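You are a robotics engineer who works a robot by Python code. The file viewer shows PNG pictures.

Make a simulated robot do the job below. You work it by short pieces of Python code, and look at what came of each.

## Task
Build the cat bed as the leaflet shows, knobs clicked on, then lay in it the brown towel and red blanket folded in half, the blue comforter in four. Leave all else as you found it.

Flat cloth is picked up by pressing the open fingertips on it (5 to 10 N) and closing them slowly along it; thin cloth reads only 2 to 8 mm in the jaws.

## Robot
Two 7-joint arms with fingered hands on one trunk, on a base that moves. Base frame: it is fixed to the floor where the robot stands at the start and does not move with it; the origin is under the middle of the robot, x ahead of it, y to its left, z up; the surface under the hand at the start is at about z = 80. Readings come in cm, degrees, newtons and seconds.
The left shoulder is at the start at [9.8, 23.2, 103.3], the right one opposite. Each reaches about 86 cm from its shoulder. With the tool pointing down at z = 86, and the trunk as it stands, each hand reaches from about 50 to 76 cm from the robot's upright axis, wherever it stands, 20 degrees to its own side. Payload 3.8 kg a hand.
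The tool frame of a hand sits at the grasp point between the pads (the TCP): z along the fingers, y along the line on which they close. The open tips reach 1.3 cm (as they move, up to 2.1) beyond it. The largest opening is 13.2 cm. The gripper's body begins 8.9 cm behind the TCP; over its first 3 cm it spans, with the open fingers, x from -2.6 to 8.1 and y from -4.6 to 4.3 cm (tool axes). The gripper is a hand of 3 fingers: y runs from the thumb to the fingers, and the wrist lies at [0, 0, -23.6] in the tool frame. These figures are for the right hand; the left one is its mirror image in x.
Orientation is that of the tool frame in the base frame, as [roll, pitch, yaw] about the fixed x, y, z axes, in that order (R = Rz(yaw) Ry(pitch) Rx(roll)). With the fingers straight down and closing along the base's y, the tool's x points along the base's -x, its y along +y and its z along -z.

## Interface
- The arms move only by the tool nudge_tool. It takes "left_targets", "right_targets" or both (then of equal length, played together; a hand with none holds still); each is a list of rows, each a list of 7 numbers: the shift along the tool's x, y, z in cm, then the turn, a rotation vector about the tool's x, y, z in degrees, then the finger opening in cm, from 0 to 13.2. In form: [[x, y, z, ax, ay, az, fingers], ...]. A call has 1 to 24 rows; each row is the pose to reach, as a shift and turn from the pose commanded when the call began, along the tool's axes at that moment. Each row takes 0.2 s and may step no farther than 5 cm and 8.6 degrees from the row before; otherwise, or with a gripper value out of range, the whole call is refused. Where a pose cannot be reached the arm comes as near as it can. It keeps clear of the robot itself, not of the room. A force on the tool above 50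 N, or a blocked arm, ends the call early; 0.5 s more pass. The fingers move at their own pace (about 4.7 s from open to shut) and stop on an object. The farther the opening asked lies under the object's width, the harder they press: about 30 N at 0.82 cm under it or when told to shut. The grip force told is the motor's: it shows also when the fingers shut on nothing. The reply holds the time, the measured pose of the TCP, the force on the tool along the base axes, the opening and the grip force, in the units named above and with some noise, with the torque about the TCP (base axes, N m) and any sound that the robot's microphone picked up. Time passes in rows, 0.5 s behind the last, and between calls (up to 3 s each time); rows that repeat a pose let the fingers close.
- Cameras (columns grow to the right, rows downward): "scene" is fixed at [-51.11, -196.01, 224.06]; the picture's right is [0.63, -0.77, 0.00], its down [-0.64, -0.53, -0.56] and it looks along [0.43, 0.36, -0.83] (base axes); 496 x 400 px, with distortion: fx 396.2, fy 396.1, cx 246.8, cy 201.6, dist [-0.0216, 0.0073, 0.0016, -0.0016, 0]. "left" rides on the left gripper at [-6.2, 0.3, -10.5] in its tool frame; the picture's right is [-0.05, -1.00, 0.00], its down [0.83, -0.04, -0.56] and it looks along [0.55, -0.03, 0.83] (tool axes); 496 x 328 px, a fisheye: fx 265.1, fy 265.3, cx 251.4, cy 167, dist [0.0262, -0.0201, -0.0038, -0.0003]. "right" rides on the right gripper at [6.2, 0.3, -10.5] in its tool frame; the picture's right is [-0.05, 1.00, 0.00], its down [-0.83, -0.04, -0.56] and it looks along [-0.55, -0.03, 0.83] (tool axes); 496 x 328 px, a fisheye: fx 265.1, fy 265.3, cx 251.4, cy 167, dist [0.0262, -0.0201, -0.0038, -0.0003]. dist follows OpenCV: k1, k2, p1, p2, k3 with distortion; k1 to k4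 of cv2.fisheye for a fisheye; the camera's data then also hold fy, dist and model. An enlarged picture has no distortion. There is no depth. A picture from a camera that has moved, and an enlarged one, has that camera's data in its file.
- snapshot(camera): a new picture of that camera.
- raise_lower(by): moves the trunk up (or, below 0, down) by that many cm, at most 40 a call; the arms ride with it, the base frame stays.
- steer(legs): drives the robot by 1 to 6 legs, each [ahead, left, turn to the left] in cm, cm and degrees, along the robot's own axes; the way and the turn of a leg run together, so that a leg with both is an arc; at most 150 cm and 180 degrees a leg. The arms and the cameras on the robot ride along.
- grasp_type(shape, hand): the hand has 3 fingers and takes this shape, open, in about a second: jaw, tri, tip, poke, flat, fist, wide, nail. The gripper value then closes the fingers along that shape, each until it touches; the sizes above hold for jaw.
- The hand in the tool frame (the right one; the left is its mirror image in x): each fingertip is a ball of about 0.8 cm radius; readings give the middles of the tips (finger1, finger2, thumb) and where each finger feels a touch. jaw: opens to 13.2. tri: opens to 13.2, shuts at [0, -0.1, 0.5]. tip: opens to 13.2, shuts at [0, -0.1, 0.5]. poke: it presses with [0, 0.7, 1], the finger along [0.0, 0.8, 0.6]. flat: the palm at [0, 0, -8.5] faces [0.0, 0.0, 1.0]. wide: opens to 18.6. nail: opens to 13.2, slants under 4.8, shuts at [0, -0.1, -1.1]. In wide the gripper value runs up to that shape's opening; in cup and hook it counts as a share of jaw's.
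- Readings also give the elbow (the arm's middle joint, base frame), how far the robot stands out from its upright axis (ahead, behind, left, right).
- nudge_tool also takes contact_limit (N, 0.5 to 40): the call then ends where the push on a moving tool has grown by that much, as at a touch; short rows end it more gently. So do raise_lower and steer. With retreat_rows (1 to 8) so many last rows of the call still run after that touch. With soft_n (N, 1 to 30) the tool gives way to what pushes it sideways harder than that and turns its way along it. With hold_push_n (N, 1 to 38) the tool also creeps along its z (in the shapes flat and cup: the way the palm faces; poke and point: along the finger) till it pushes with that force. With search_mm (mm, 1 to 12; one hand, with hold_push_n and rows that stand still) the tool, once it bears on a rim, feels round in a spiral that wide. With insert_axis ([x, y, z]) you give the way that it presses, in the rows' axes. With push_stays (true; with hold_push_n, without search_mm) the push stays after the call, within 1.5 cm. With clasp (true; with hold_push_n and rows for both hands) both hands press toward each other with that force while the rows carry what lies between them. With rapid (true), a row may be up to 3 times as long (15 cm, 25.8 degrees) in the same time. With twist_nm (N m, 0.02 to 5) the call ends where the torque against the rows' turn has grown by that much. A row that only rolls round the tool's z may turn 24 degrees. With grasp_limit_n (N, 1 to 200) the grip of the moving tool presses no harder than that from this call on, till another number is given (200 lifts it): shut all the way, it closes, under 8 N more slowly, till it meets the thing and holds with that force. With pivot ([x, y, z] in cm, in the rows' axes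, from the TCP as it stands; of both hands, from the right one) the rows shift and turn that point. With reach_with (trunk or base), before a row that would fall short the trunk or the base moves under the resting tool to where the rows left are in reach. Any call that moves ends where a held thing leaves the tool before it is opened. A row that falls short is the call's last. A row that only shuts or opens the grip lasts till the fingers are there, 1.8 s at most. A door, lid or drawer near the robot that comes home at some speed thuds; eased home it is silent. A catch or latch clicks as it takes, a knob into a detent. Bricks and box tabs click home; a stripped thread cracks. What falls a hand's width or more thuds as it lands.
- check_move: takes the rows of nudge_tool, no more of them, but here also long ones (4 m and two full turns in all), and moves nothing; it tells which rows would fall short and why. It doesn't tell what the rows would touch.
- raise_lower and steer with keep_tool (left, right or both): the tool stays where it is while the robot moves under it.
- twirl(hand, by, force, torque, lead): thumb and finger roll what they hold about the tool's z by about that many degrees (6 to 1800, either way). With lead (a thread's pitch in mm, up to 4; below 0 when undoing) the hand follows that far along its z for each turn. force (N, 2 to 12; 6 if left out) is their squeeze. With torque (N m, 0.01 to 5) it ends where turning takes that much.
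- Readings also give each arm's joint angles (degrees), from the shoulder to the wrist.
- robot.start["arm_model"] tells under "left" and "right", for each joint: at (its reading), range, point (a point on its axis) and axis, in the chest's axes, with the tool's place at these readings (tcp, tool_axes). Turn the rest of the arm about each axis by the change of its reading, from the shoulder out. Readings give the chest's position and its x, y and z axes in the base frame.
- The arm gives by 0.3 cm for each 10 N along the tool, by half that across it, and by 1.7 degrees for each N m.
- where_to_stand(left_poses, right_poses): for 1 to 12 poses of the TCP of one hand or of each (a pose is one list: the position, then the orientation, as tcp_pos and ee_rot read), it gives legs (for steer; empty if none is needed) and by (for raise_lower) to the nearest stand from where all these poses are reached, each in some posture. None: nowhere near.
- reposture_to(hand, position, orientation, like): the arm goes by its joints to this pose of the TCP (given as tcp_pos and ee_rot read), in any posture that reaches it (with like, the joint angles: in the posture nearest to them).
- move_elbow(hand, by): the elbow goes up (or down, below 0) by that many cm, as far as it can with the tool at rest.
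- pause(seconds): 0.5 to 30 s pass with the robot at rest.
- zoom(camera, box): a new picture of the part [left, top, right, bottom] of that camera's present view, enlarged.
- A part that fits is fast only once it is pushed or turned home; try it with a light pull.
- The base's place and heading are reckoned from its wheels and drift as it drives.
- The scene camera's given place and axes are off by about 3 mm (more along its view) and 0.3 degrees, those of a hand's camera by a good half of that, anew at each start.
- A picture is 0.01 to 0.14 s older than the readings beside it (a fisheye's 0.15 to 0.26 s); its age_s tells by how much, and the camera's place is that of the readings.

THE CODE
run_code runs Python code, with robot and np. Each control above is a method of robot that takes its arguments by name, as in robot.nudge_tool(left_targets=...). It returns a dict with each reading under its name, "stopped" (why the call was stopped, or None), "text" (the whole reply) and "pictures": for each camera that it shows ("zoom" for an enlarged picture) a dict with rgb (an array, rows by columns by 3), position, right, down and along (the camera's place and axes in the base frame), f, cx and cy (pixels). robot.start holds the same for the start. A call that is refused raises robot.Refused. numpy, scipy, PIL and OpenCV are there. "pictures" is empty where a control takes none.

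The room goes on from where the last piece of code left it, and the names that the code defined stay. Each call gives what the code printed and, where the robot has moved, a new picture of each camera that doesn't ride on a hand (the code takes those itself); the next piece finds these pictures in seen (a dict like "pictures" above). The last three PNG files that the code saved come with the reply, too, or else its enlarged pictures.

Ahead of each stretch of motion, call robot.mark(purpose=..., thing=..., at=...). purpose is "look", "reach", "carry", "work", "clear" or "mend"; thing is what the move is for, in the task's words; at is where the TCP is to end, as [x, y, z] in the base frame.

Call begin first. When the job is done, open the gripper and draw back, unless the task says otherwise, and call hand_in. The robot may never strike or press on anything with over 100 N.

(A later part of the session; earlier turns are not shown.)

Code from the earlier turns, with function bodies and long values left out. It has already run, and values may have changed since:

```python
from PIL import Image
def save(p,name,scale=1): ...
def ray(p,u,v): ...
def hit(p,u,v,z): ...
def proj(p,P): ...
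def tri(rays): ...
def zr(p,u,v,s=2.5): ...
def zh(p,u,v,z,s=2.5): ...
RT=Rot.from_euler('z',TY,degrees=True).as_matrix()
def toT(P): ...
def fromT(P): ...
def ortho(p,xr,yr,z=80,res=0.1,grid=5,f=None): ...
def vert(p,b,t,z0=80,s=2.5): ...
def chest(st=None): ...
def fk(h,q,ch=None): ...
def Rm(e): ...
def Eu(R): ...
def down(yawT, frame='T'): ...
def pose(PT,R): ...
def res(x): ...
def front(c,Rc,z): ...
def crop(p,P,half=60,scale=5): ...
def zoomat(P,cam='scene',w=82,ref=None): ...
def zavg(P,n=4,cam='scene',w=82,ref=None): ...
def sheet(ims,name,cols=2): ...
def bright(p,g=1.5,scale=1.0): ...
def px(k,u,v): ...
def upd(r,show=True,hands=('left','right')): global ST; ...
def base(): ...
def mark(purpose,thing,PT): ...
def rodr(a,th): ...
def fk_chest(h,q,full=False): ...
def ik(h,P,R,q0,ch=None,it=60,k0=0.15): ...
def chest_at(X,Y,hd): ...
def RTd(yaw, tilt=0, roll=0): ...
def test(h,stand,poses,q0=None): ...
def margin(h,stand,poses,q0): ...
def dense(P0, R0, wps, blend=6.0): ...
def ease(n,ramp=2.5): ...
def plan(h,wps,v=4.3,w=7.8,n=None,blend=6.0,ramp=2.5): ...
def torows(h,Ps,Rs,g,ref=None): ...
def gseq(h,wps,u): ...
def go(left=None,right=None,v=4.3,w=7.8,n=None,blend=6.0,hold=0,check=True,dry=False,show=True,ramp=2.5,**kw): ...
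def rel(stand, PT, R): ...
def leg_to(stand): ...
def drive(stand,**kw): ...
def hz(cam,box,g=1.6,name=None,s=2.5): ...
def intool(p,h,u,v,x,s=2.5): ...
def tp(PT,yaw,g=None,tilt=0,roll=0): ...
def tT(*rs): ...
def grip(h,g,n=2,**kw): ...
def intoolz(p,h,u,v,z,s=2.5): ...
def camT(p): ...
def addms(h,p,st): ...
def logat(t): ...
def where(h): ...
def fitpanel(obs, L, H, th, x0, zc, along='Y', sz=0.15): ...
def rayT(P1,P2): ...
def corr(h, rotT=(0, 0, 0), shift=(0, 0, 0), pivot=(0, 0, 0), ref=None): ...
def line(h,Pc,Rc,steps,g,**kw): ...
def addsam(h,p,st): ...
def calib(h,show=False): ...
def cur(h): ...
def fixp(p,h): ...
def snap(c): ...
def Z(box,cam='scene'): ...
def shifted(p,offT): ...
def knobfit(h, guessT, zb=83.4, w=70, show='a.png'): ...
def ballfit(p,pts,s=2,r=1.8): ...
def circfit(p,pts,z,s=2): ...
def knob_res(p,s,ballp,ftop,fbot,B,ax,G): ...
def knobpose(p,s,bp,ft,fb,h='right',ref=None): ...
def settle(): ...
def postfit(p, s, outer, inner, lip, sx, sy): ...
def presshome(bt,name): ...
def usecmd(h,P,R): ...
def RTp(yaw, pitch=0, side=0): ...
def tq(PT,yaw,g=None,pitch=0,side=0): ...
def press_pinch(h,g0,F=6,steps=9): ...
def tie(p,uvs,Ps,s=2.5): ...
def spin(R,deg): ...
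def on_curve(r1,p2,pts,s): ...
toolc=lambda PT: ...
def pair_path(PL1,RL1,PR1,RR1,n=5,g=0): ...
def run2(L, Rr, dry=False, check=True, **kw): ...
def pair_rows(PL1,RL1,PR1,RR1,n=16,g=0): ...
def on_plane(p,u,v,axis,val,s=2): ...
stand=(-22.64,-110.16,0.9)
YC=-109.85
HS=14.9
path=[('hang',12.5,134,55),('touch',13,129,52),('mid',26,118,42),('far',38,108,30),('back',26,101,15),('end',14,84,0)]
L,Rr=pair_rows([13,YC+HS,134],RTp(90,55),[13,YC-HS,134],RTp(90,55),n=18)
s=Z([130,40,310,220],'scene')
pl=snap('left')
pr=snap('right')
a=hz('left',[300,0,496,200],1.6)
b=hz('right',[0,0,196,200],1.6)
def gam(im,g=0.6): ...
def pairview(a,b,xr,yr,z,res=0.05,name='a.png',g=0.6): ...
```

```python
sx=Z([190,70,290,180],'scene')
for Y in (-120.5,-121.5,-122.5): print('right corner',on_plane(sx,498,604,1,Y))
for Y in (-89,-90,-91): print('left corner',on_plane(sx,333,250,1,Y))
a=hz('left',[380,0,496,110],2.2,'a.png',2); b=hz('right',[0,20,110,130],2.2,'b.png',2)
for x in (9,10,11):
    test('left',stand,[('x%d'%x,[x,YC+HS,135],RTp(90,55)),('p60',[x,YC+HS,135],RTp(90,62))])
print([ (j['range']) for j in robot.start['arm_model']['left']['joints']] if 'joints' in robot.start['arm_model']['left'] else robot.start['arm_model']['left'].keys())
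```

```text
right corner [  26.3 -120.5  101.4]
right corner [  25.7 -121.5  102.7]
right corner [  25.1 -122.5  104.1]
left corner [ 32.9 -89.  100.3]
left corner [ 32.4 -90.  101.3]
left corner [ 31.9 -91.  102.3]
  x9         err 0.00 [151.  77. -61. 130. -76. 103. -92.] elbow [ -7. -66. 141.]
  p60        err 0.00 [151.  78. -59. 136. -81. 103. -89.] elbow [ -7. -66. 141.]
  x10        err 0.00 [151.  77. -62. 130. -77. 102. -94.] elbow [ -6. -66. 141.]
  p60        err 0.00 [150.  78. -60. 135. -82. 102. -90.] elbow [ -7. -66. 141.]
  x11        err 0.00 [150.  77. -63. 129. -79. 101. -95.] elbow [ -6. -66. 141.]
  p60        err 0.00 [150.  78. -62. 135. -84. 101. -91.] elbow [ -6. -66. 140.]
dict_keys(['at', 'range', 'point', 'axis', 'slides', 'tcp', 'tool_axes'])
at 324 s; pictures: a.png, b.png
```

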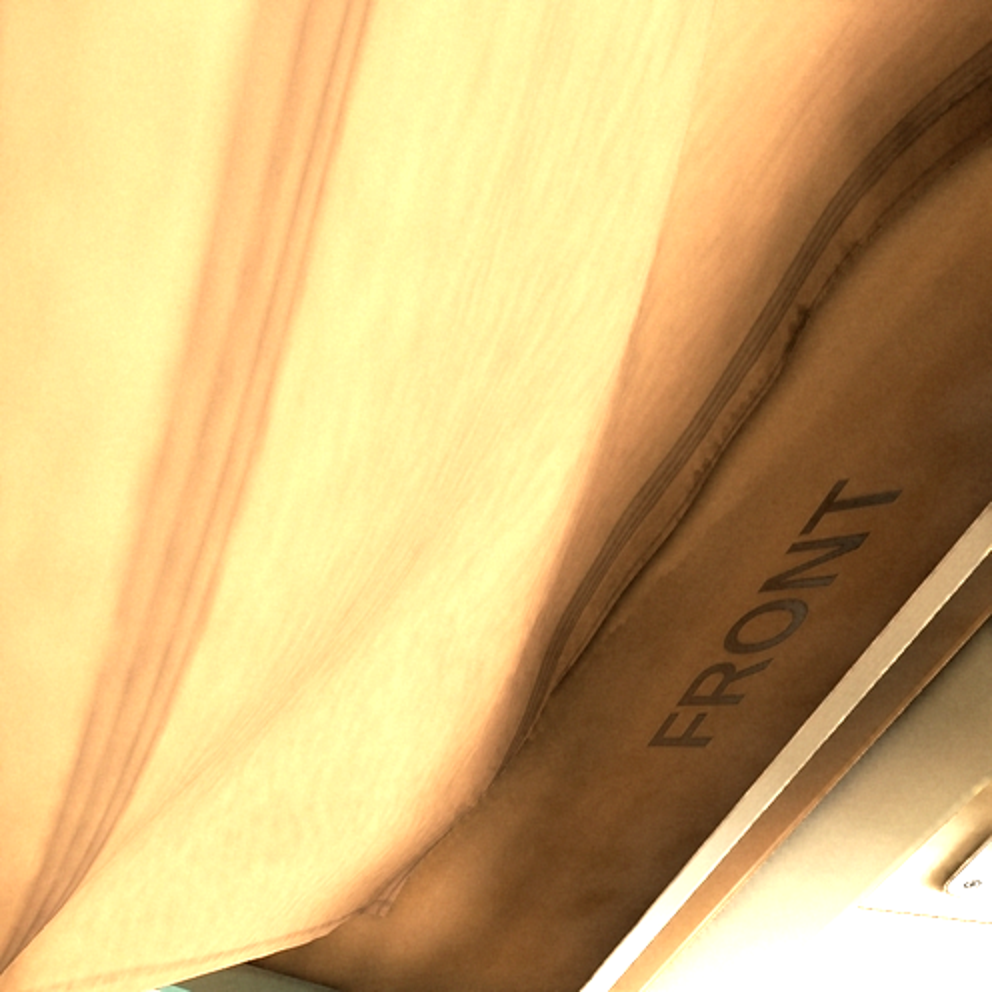

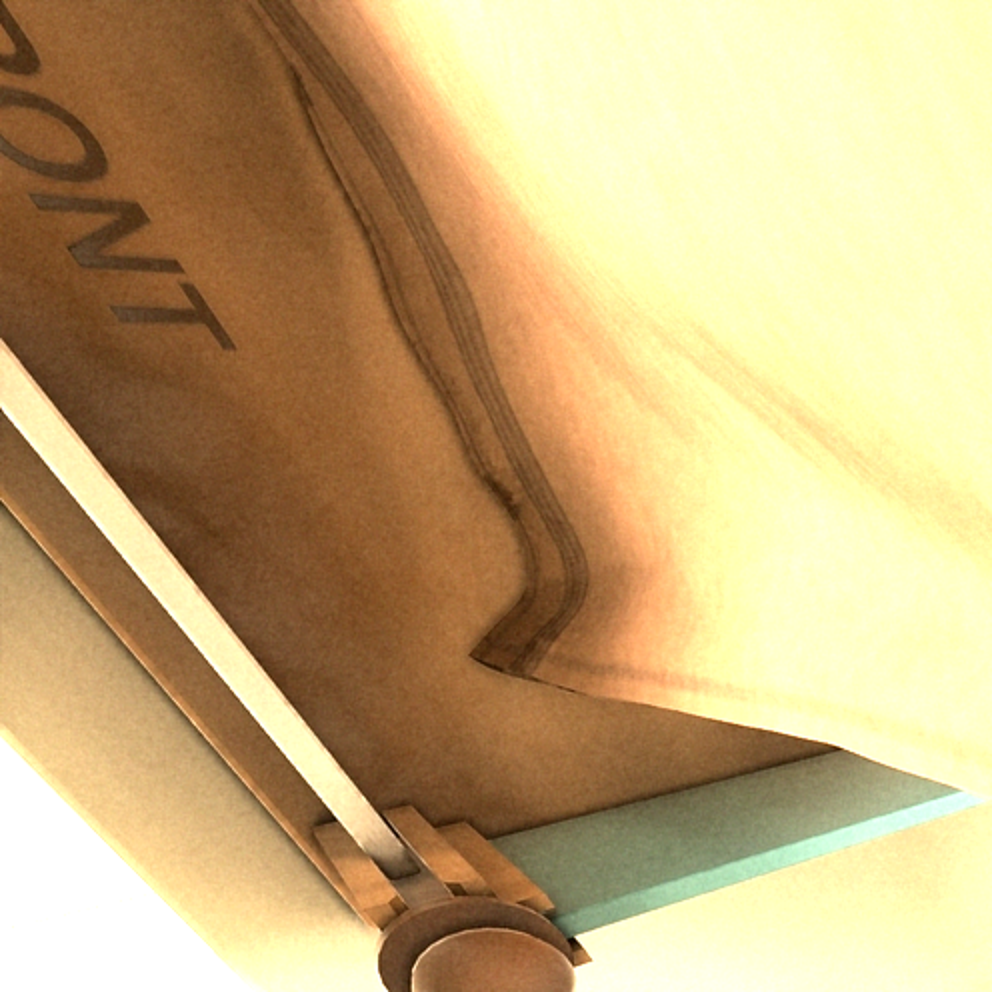

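```python
from scipy.interpolate import PchipInterpolator
def drape_rows(wps,n,hs=None,yc=None,dL=(0,0),dR=(0,0),ramp=2.5,g=0):
    # wps: (X,z,pitch); the first is taken from where the hands are
    hs=hs or HS; yc=yc or YC; out={}
    for h,sg,dd in (('left',1,dL),('right',-1,dR)):
        P0,R0=cur(h); P0=toT(P0); zt=(RT.T@R0)[:,2]; p0=np.degrees(np.arctan2(zt[0],-zt[2]))
        W=np.array([[P0[0],P0[1],P0[2],p0]]+[[x+dd[0]*(i+1)/len(wps),yc+sg*hs,z+dd[1]*(i+1)/len(wps),p] for i,(x,z,p) in enumerate(wps)],float)
        if h=='left': sN=np.r_[0,np.cumsum(np.linalg.norm(np.diff(W[:,[0,2]],axis=0),axis=1)+0.1*np.abs(np.diff(W[:,3])))]
        f=PchipInterpolator(sN,W); Q=f(np.clip(ease(n,ramp),0,1)*sN[-1])
        out[h]=[(fromT(q[:3]),RTp(90,q[3]),g) for q in Q]
    return out['left'],out['right']
mark('work','brown towel (lay the lower half in the bed)',[39,YC+HS,107])
L,Rr=drape_rows([(11.2,134.6,55),(9.2,134.4,55)],6)
r=run2(L,Rr)
a=hz('left',[300,0,496,200],1.6); b=hz('right',[0,0,196,200],1.6); pairview(a,b,(2,26),(-136,-84),81.6)
```

```text
hands apart 29.8..29.8 rows 6
left max step 1.0 cm 0.3 deg
right max step 1.0 cm 0.1 deg
t 325.5 stopped: None
  left T [  9.14 -95.   134.36] rotT [125.2   0.   89.8] F(T) [-1.  -0.8 -1.8] tq [ 0.04 -0.32  0.1 ] w 0.0 gf 29.1 q [144.3, 76.0, -53.3, 131.1, -77.1, 106.1, -91.7]
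  right T [   9.22 -124.73  134.37] rotT [125.1  -0.1  90.1] F(T) [ 0.1 -0.1 -0.8] tq [ 0.01 -0.01  0.08] w 0.82 gf 30.4 q [148.5, 75.5, -57.8, 131.1, -76.3, 105.6, -89.5]
   * left joints allow a turn about the tool's z of : [80.0, -260.0]
   * right joints allow a turn about the tool's z of : [260.0, -80.0]
at 326 s; pictures: scene, a.png
```

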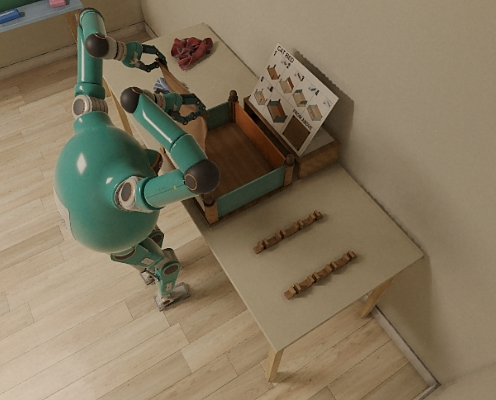

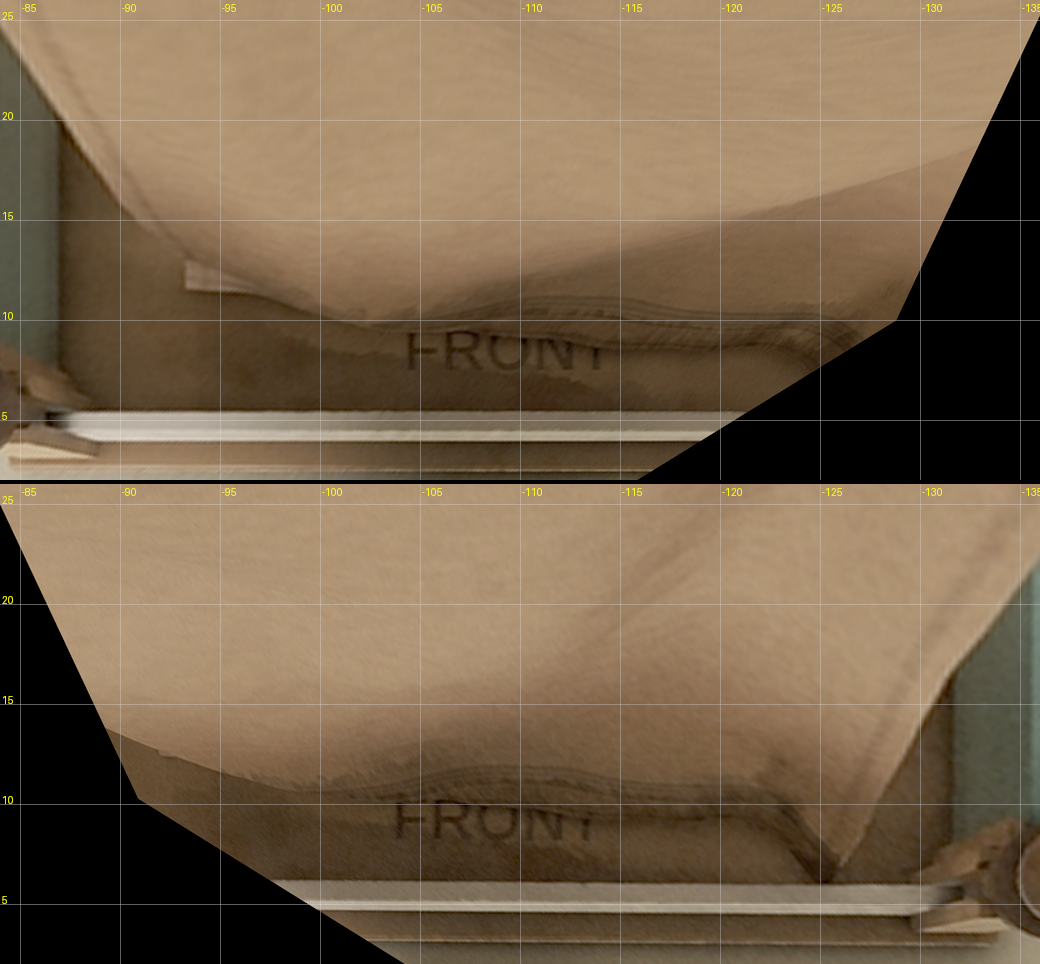

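```python
L,Rr=drape_rows([(11.6,132.3,54),(17.5,127.8,50),(29,118,40),(40.3,107.3,30)],22)
r=run2(L,Rr)
a=hz('left',[250,0,496,250],1.6,'b.png',2); b=hz('right',[0,0,246,250],1.6,'c.png',2); pairview(a,b,(2,44),(-136,-84),82.1,res=0.07)
```

```text
hands apart 29.8..29.8 rows 22
left max step 2.1 cm 1.4 deg
right max step 2.1 cm 1.4 deg
t 333.5 stopped: None
  left T [ 40.33 -94.97 107.43] rotT [150.1   0.2  90. ] F(T) [-0.8 -0.8 -1.1] tq [ 0.09 -0.21  0.06] w 0.0 gf 29.9 q [106.6, 55.2, -75.3, 87.6, -102.1, 76.7, -122.5]
  right T [  40.3  -124.8   107.48] rotT [149.8   0.1  90.1] F(T) [ 0.   0.  -0.8] tq [ 0.02 -0.06  0.04] w 0.77 gf 29.7 q [109.8, 56.8, -80.4, 89.4, -100.4, 74.6, -119.8]
   * left joints allow a turn about the tool's z of : [50.0, -300.0]
   * right joints allow a turn about the tool's z of : [320.0, -50.0]
at 334 s; pictures: scene, b.png, c.png, a.png
```

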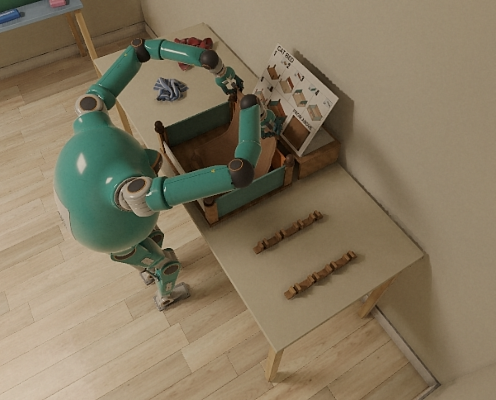

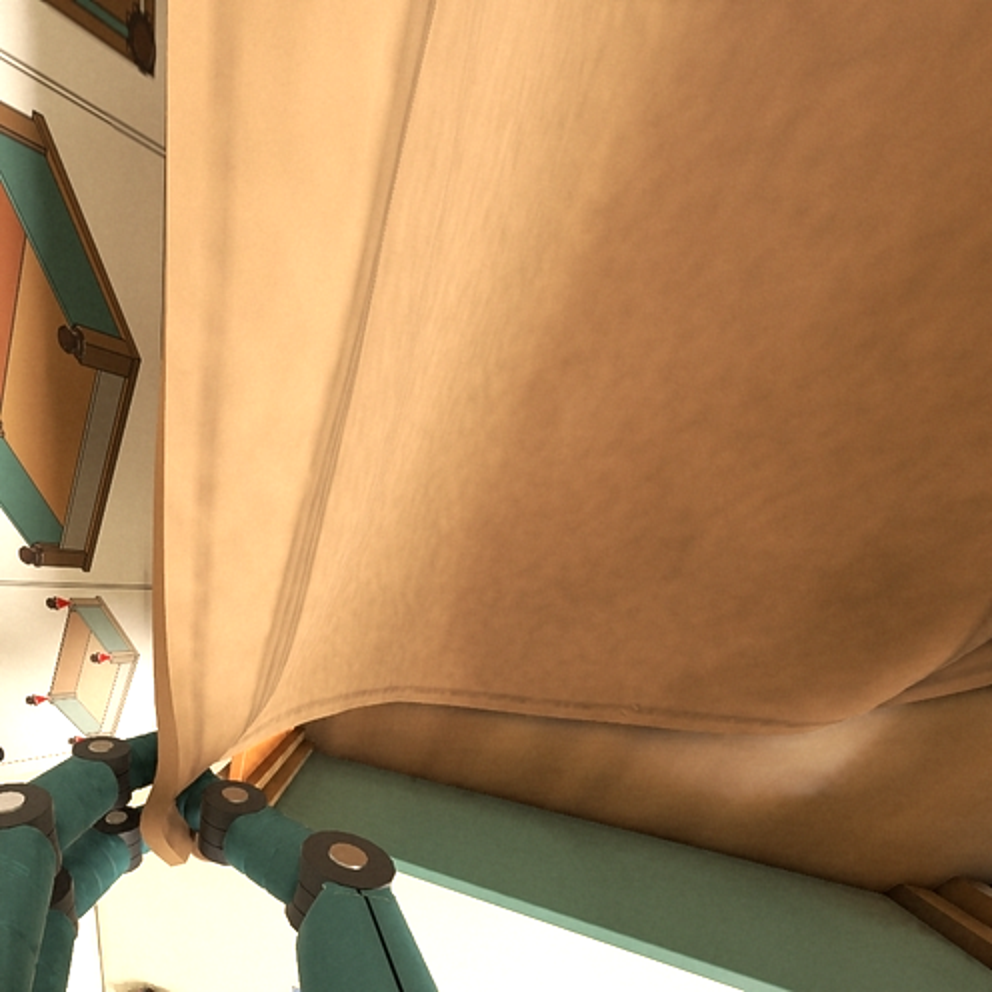

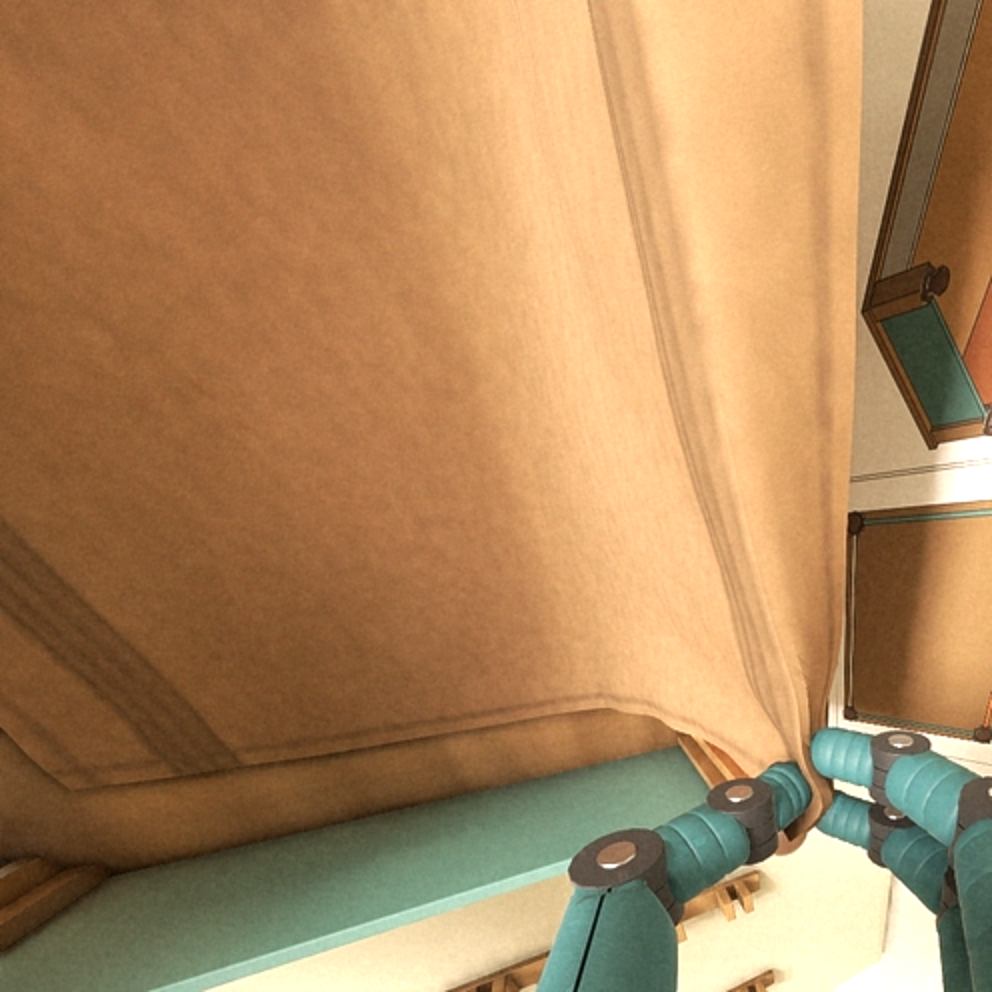

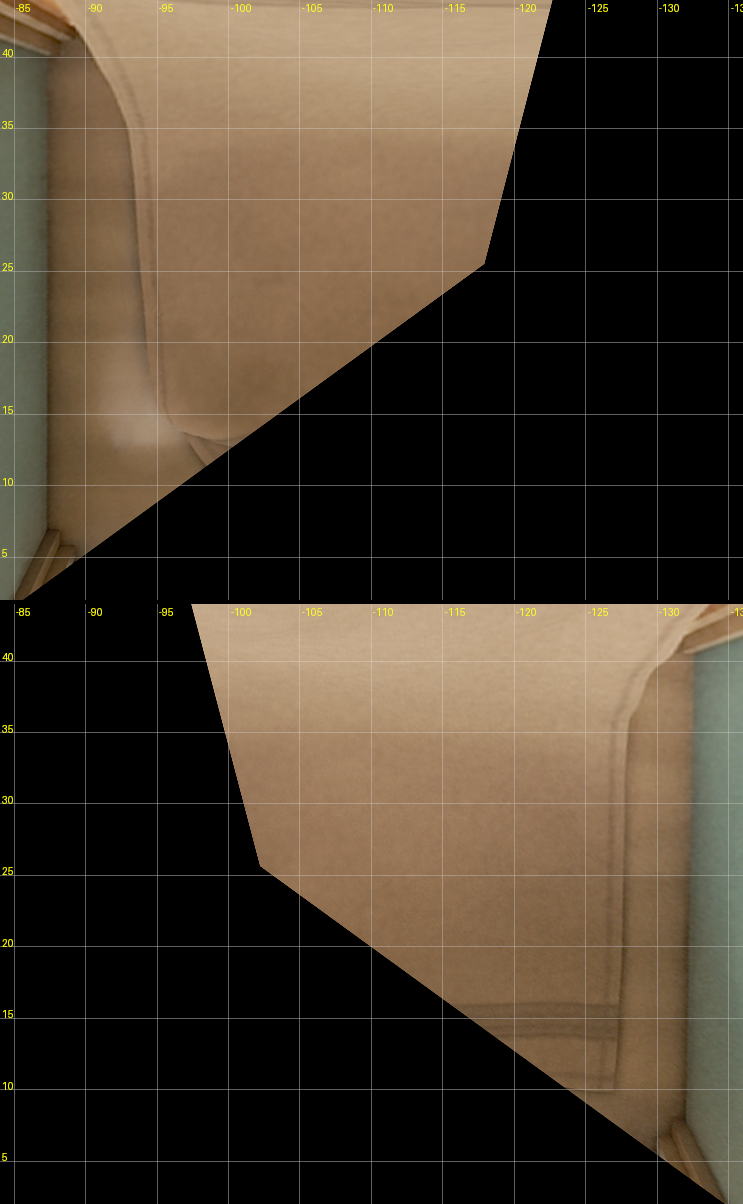

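```python
a=hz('left',[440,0,496,110],2.0,'a.png',2)
s=Z([160,125,250,205],'scene'); bright(s,1.8,2).save('b.png')
a2=hz('left',[380,0,496,160],2.0); gam(ortho(a2,(2,28),(-112,-86),82.1,0.03)).save('c.png')
```

```text
at 334 s; pictures: a.png, b.png, c.png
```

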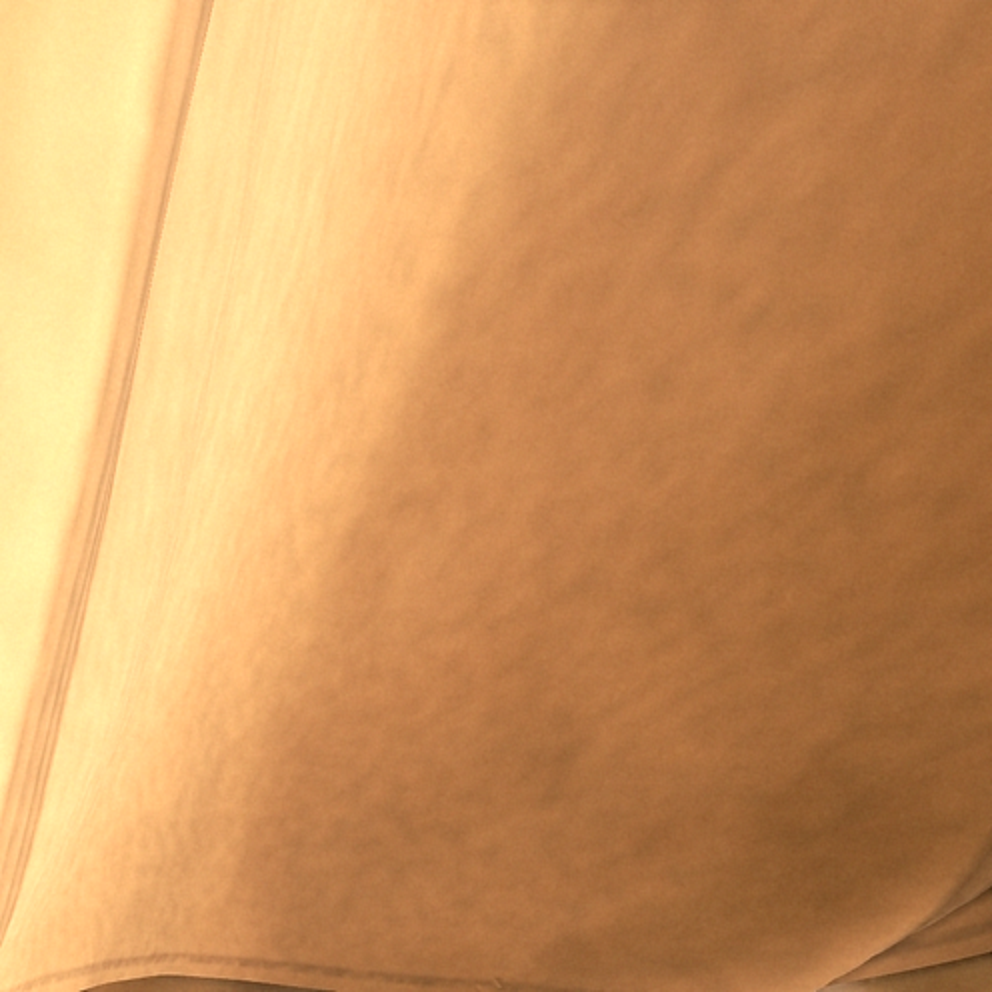

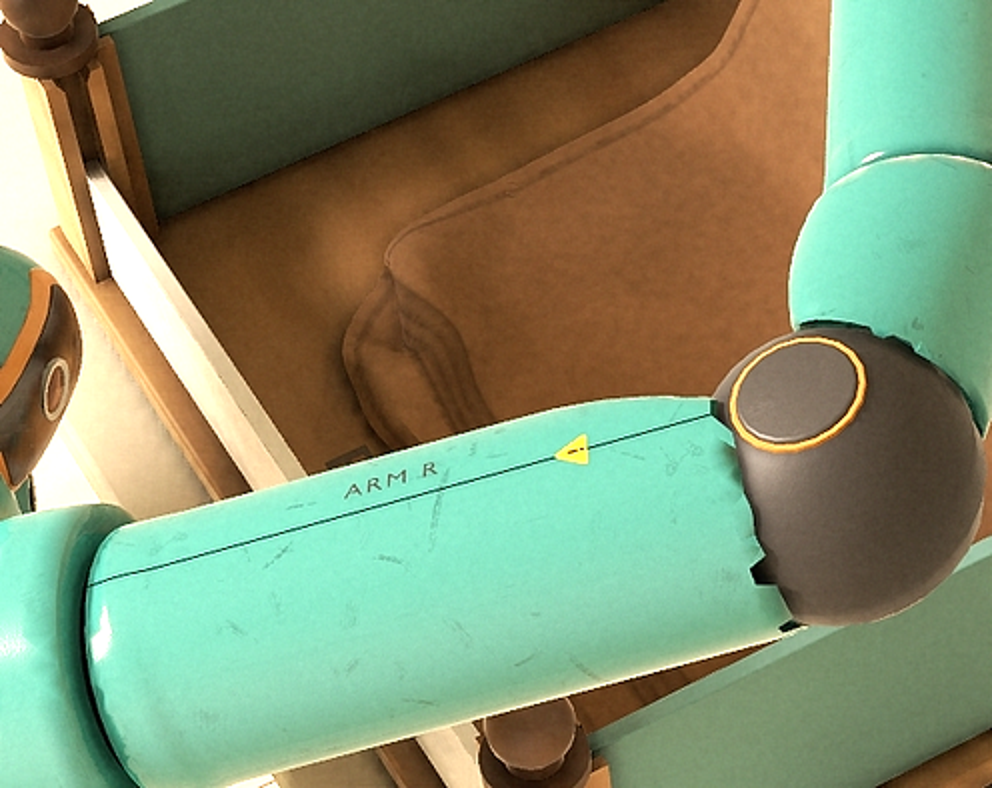

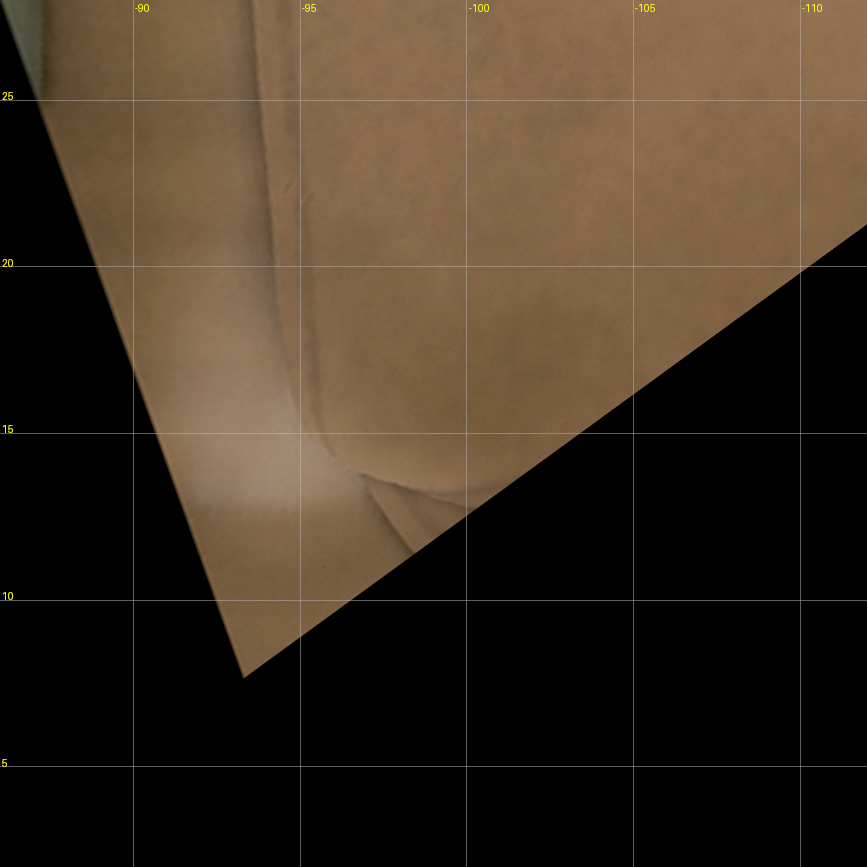

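```python
mark('mend','brown towel (free its tucked corner)',[7.5,YC+HS,135])
L,Rr=drape_rows([(28,117.5,40),(15,128.5,51),(7.8,135.2,55)],18)
r=run2(L,Rr)
a=hz('left',[340,0,496,170],1.6,'b.png',2); b=hz('right',[0,0,156,170],1.6); pairview(a,b,(2,22),(-136,-84),81.6)
```

```text
hands apart 29.8..29.9 rows 18
left max step 2.7 cm 1.9 deg
right max step 2.7 cm 1.9 deg
t 338.0 stopped: None
  left T [  7.69 -94.96 135.06] rotT [125.   -0.2  89.7] F(T) [-0.9 -0.7 -1.9] tq [ 0.03 -0.27  0.07] w 0.0 gf 30.2 q [145.4, 75.5, -51.5, 130.9, -74.8, 108.0, -91.0]
  right T [   7.83 -124.68  135.16] rotT [125.1  -0.3  90.1] F(T) [ 0.1 -0.1 -0.8] tq [ 0.02 -0.02  0.07] w 0.72 gf 30.6 q [150.1, 75.0, -56.7, 130.4, -74.0, 107.0, -88.6]
   * left joints allow a turn about the tool's z of : [80.0, -260.0]
   * right joints allow a turn about the tool's z of : [260.0, -80.0]
at 339 s; pictures: scene, b.png, a.png
```

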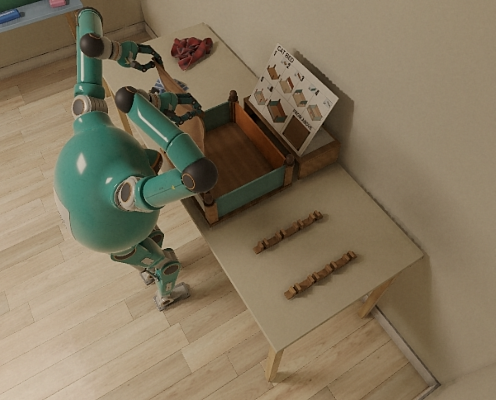

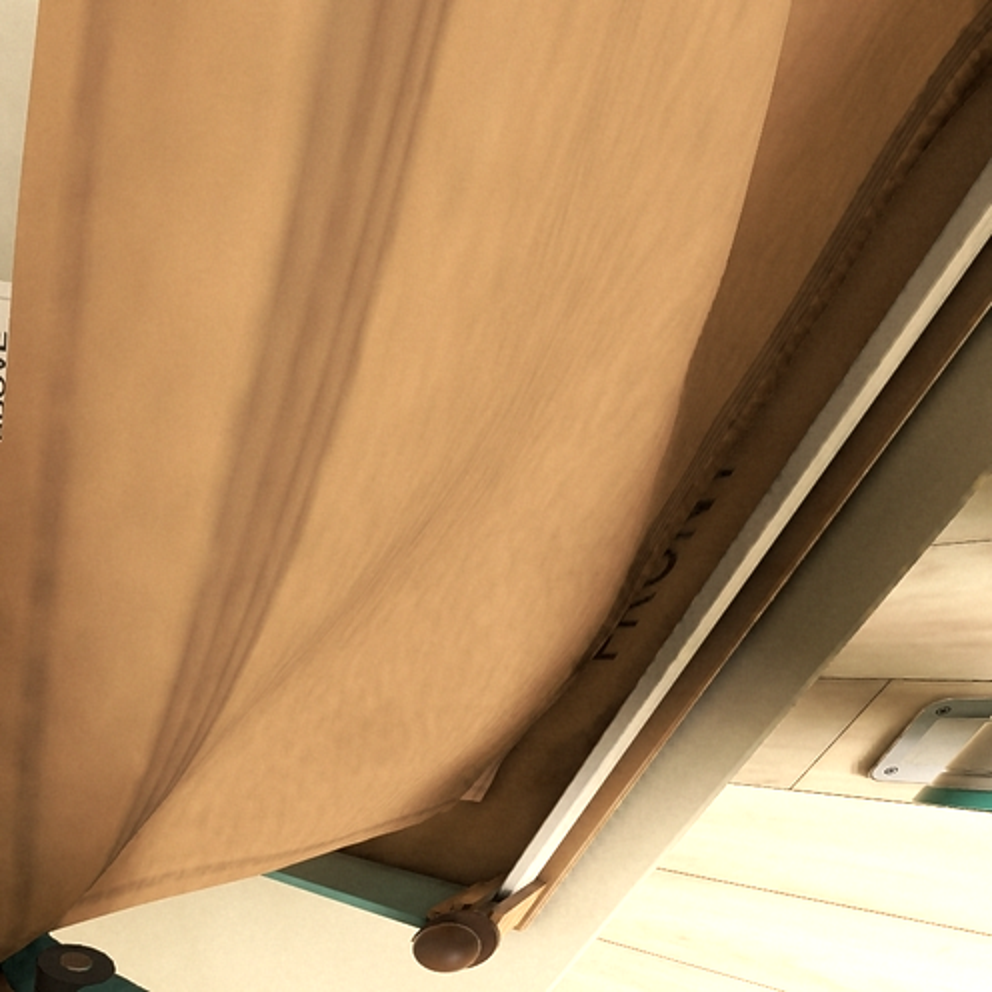

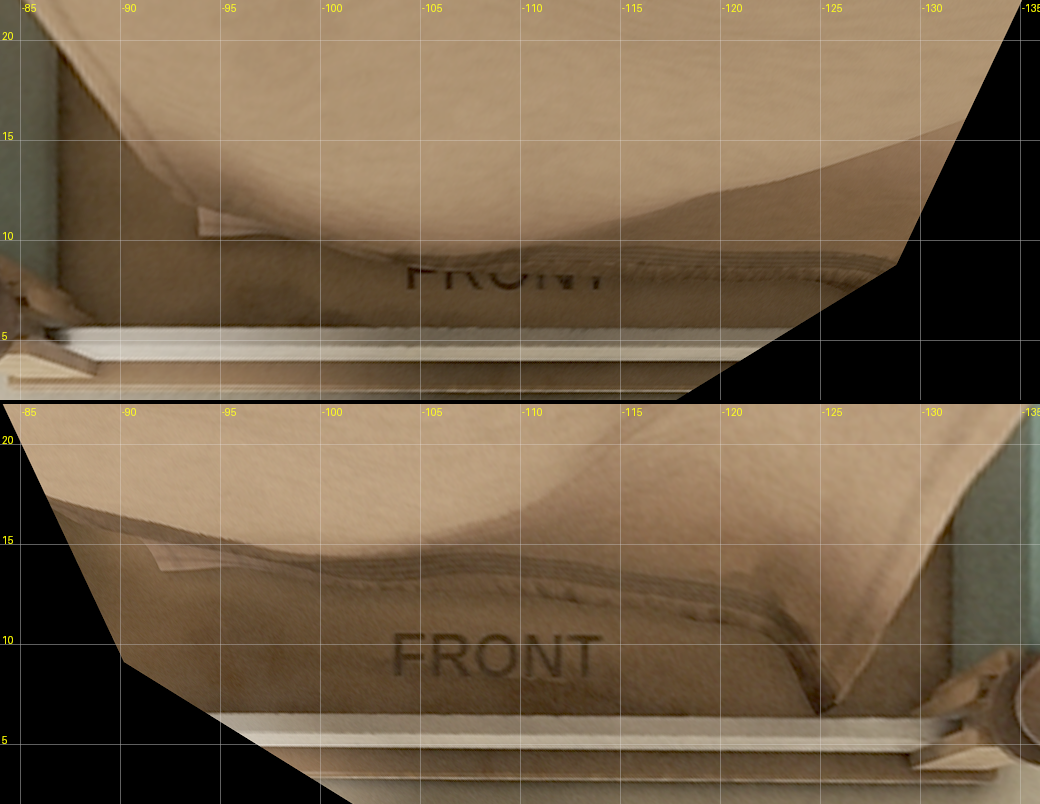

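```python
a=hz('left',[300,0,496,200],1.6); b=hz('right',[0,0,196,200],1.6); 
a_2=hz('left',[300,0,496,200],1.6)
pairview(a,b,(2,22),(-136,-84),81.6)
pairview(a_2,b,(2,22),(-136,-84),84.6,name='b.png')
```

```text
at 341 s; pictures: a.png, b.png
```

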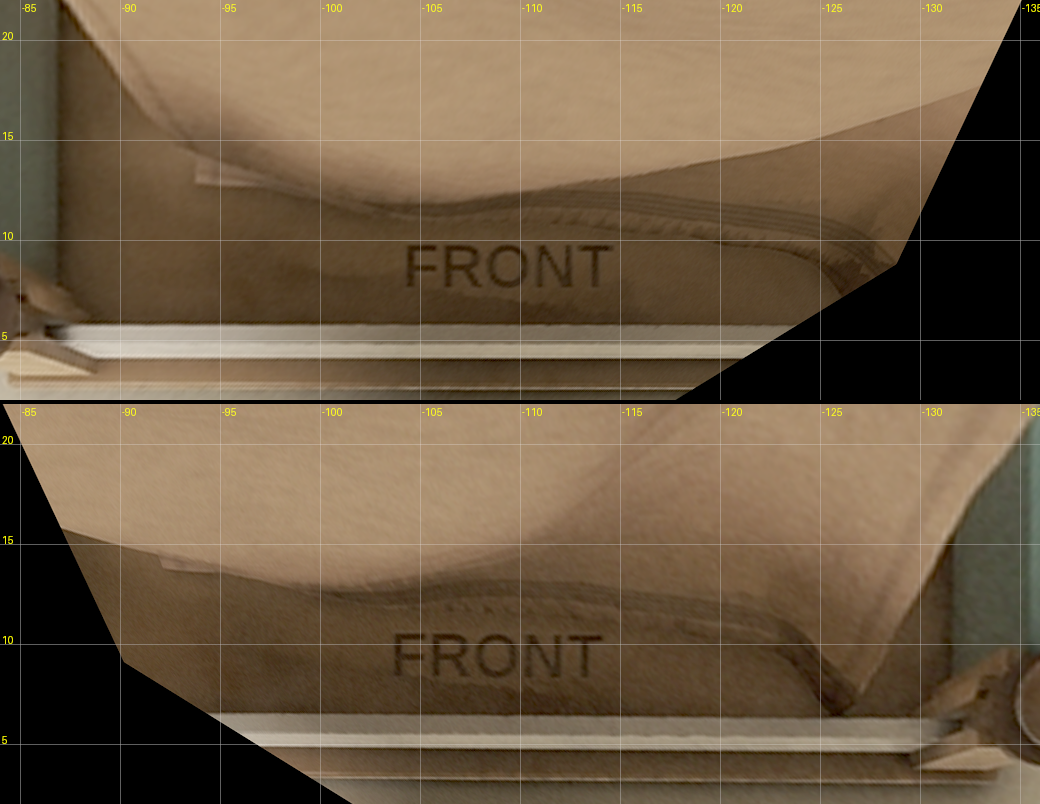

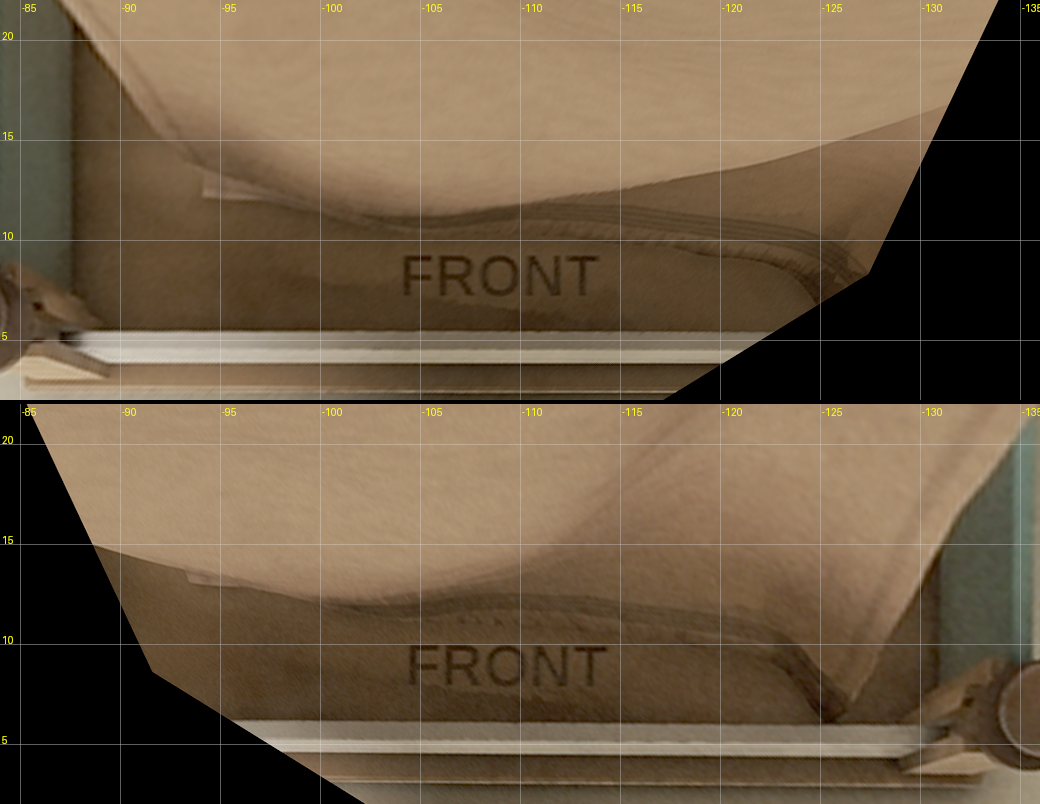

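```python
def drape_rows(wps,n,hs=None,yc=None,dL=(0,0),dR=(0,0),ramp=2.5,g=0):
    # wps: (X,z,pitch); dL,dR: (dX,dz) for each hand, one pair or one for each waypoint
    hs=hs or HS; yc=yc or YC; out={}
    for h,sg,dd in (('left',1,dL),('right',-1,dR)):
        dd=np.broadcast_to(np.array(dd,float),(len(wps),2)); ycs=np.broadcast_to(yc,(len(wps),))
        P0,R0=cur(h); P0=toT(P0); zt=(RT.T@R0)[:,2]; p0=np.degrees(np.arctan2(zt[0],-zt[2]))
        W=np.array([[P0[0],P0[1],P0[2],p0]]+[[x+dd[i,0],ycs[i]+sg*hs,z+dd[i,1],p] for i,(x,z,p) in enumerate(wps)],float)
        if h=='left': sN=np.r_[0,np.cumsum(np.linalg.norm(np.diff(W[:,[0,2]],axis=0),axis=1)+0.1*np.abs(np.diff(W[:,3])))]
        f=PchipInterpolator(sN,W); Q=f(np.clip(ease(n,ramp),0,1)*sN[-1])
        out[h]=[(fromT(q[:3]),RTp(90,q[3]),g) for q in Q]
    return out['left'],out['right']
mark('work','brown towel (lay the lower half in the bed)',[20,YC+HS,128])
L,Rr=drape_rows([(8.3,133.2,55),(12,132.7,55),(16,132.0,55),(20,130.3,54)],14,dL=(0,-2.5))
r=run2(L,Rr)
a=hz('left',[340,0,496,170],1.6,'b.png',2); b=hz('right',[0,0,156,170],1.6); pairview(a,b,(2,26),(-136,-84),82)
```

```text
hands apart 29.7..29.9 rows 14
left max step 1.6 cm 0.4 deg
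right max step 1.6 cm 0.4 deg
t 344.6 stopped: None
  left T [ 19.99 -94.89 127.86] rotT [125.6   0.2  90.3] F(T) [-1.2 -0.6 -1.8] tq [ 0.03 -0.3   0.06] w 0.0 gf 30.0 q [129.0, 75.7, -62.0, 131.2, -97.0, 94.9, -95.8]
  right T [  19.92 -124.75  130.33] rotT [126.    0.   89.9] F(T) [-0.1 -0.1 -0.9] tq [ 0.01 -0.04  0.08] w 0.72 gf 30.1 q [136.1, 75.2, -66.3, 127.4, -93.4, 95.5, -96.8]
   * left joints allow a turn about the tool's z of : [70.0, -270.0]
   * right joints allow a turn about the tool's z of : [270.0, -70.0]
at 345 s; pictures: scene, b.png, a.png
```

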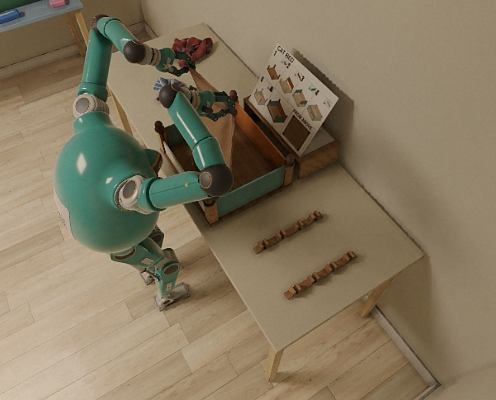

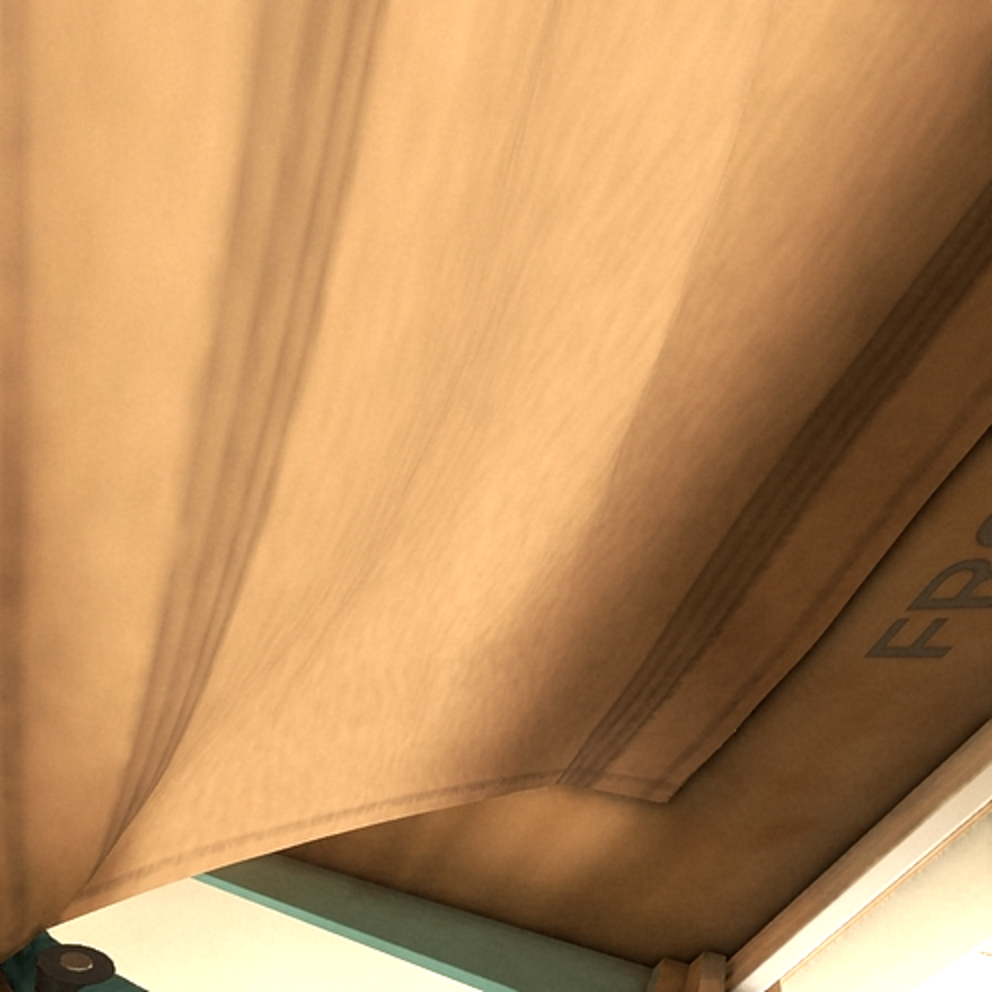

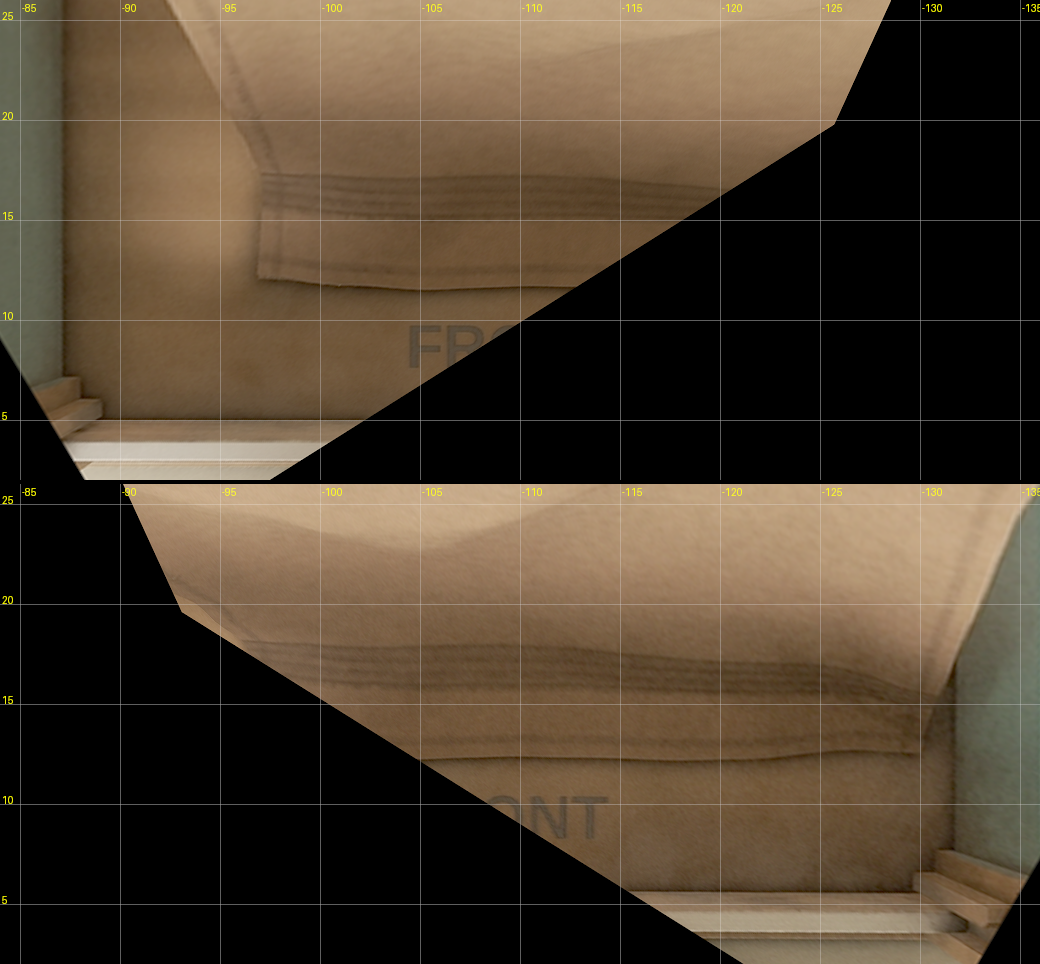

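```python
mark('mend','brown towel (centre it in the bed)',[8,YC+3.8+HS,132])
L,Rr=drape_rows([(14,132.8,55),(7.8,134.6,55)],11,dL=(0,-2.5),yc=[YC+1.7,YC+3.8])
r=run2(L,Rr)
a=hz('left',[340,0,496,170],1.6); b=hz('right',[0,0,156,170],1.6); pairview(a,b,(2,26),(-136,-84),82.5)
```

```text
hands apart 29.9..30.0 rows 11
left max step 1.5 cm 0.4 deg
right max step 1.5 cm 0.3 deg
t 347.8 stopped: None
  left T [  7.82 -91.11 132.08] rotT [125.5   0.   89.9] F(T) [-1.1 -0.8 -1.8] tq [ 0.05 -0.29  0.09] w 0.0 gf 30.5 q [141.9, 85.9, -50.6, 137.6, -73.4, 103.6, -94.5]
  right T [   7.78 -120.97  134.58] rotT [125.2   0.2  90. ] F(T) [ 0.2 -0.2 -1. ] tq [ 0.02 -0.05  0.07] w 0.72 gf 30.1 q [152.5, 67.4, -59.3, 128.6, -75.0, 107.1, -83.2]
   * left joints allow a turn about the tool's z of : [80.0, -270.0]
   * right joints allow a turn about the tool's z of : [250.0, -90.0]
at 348 s; pictures: scene, a.png
```

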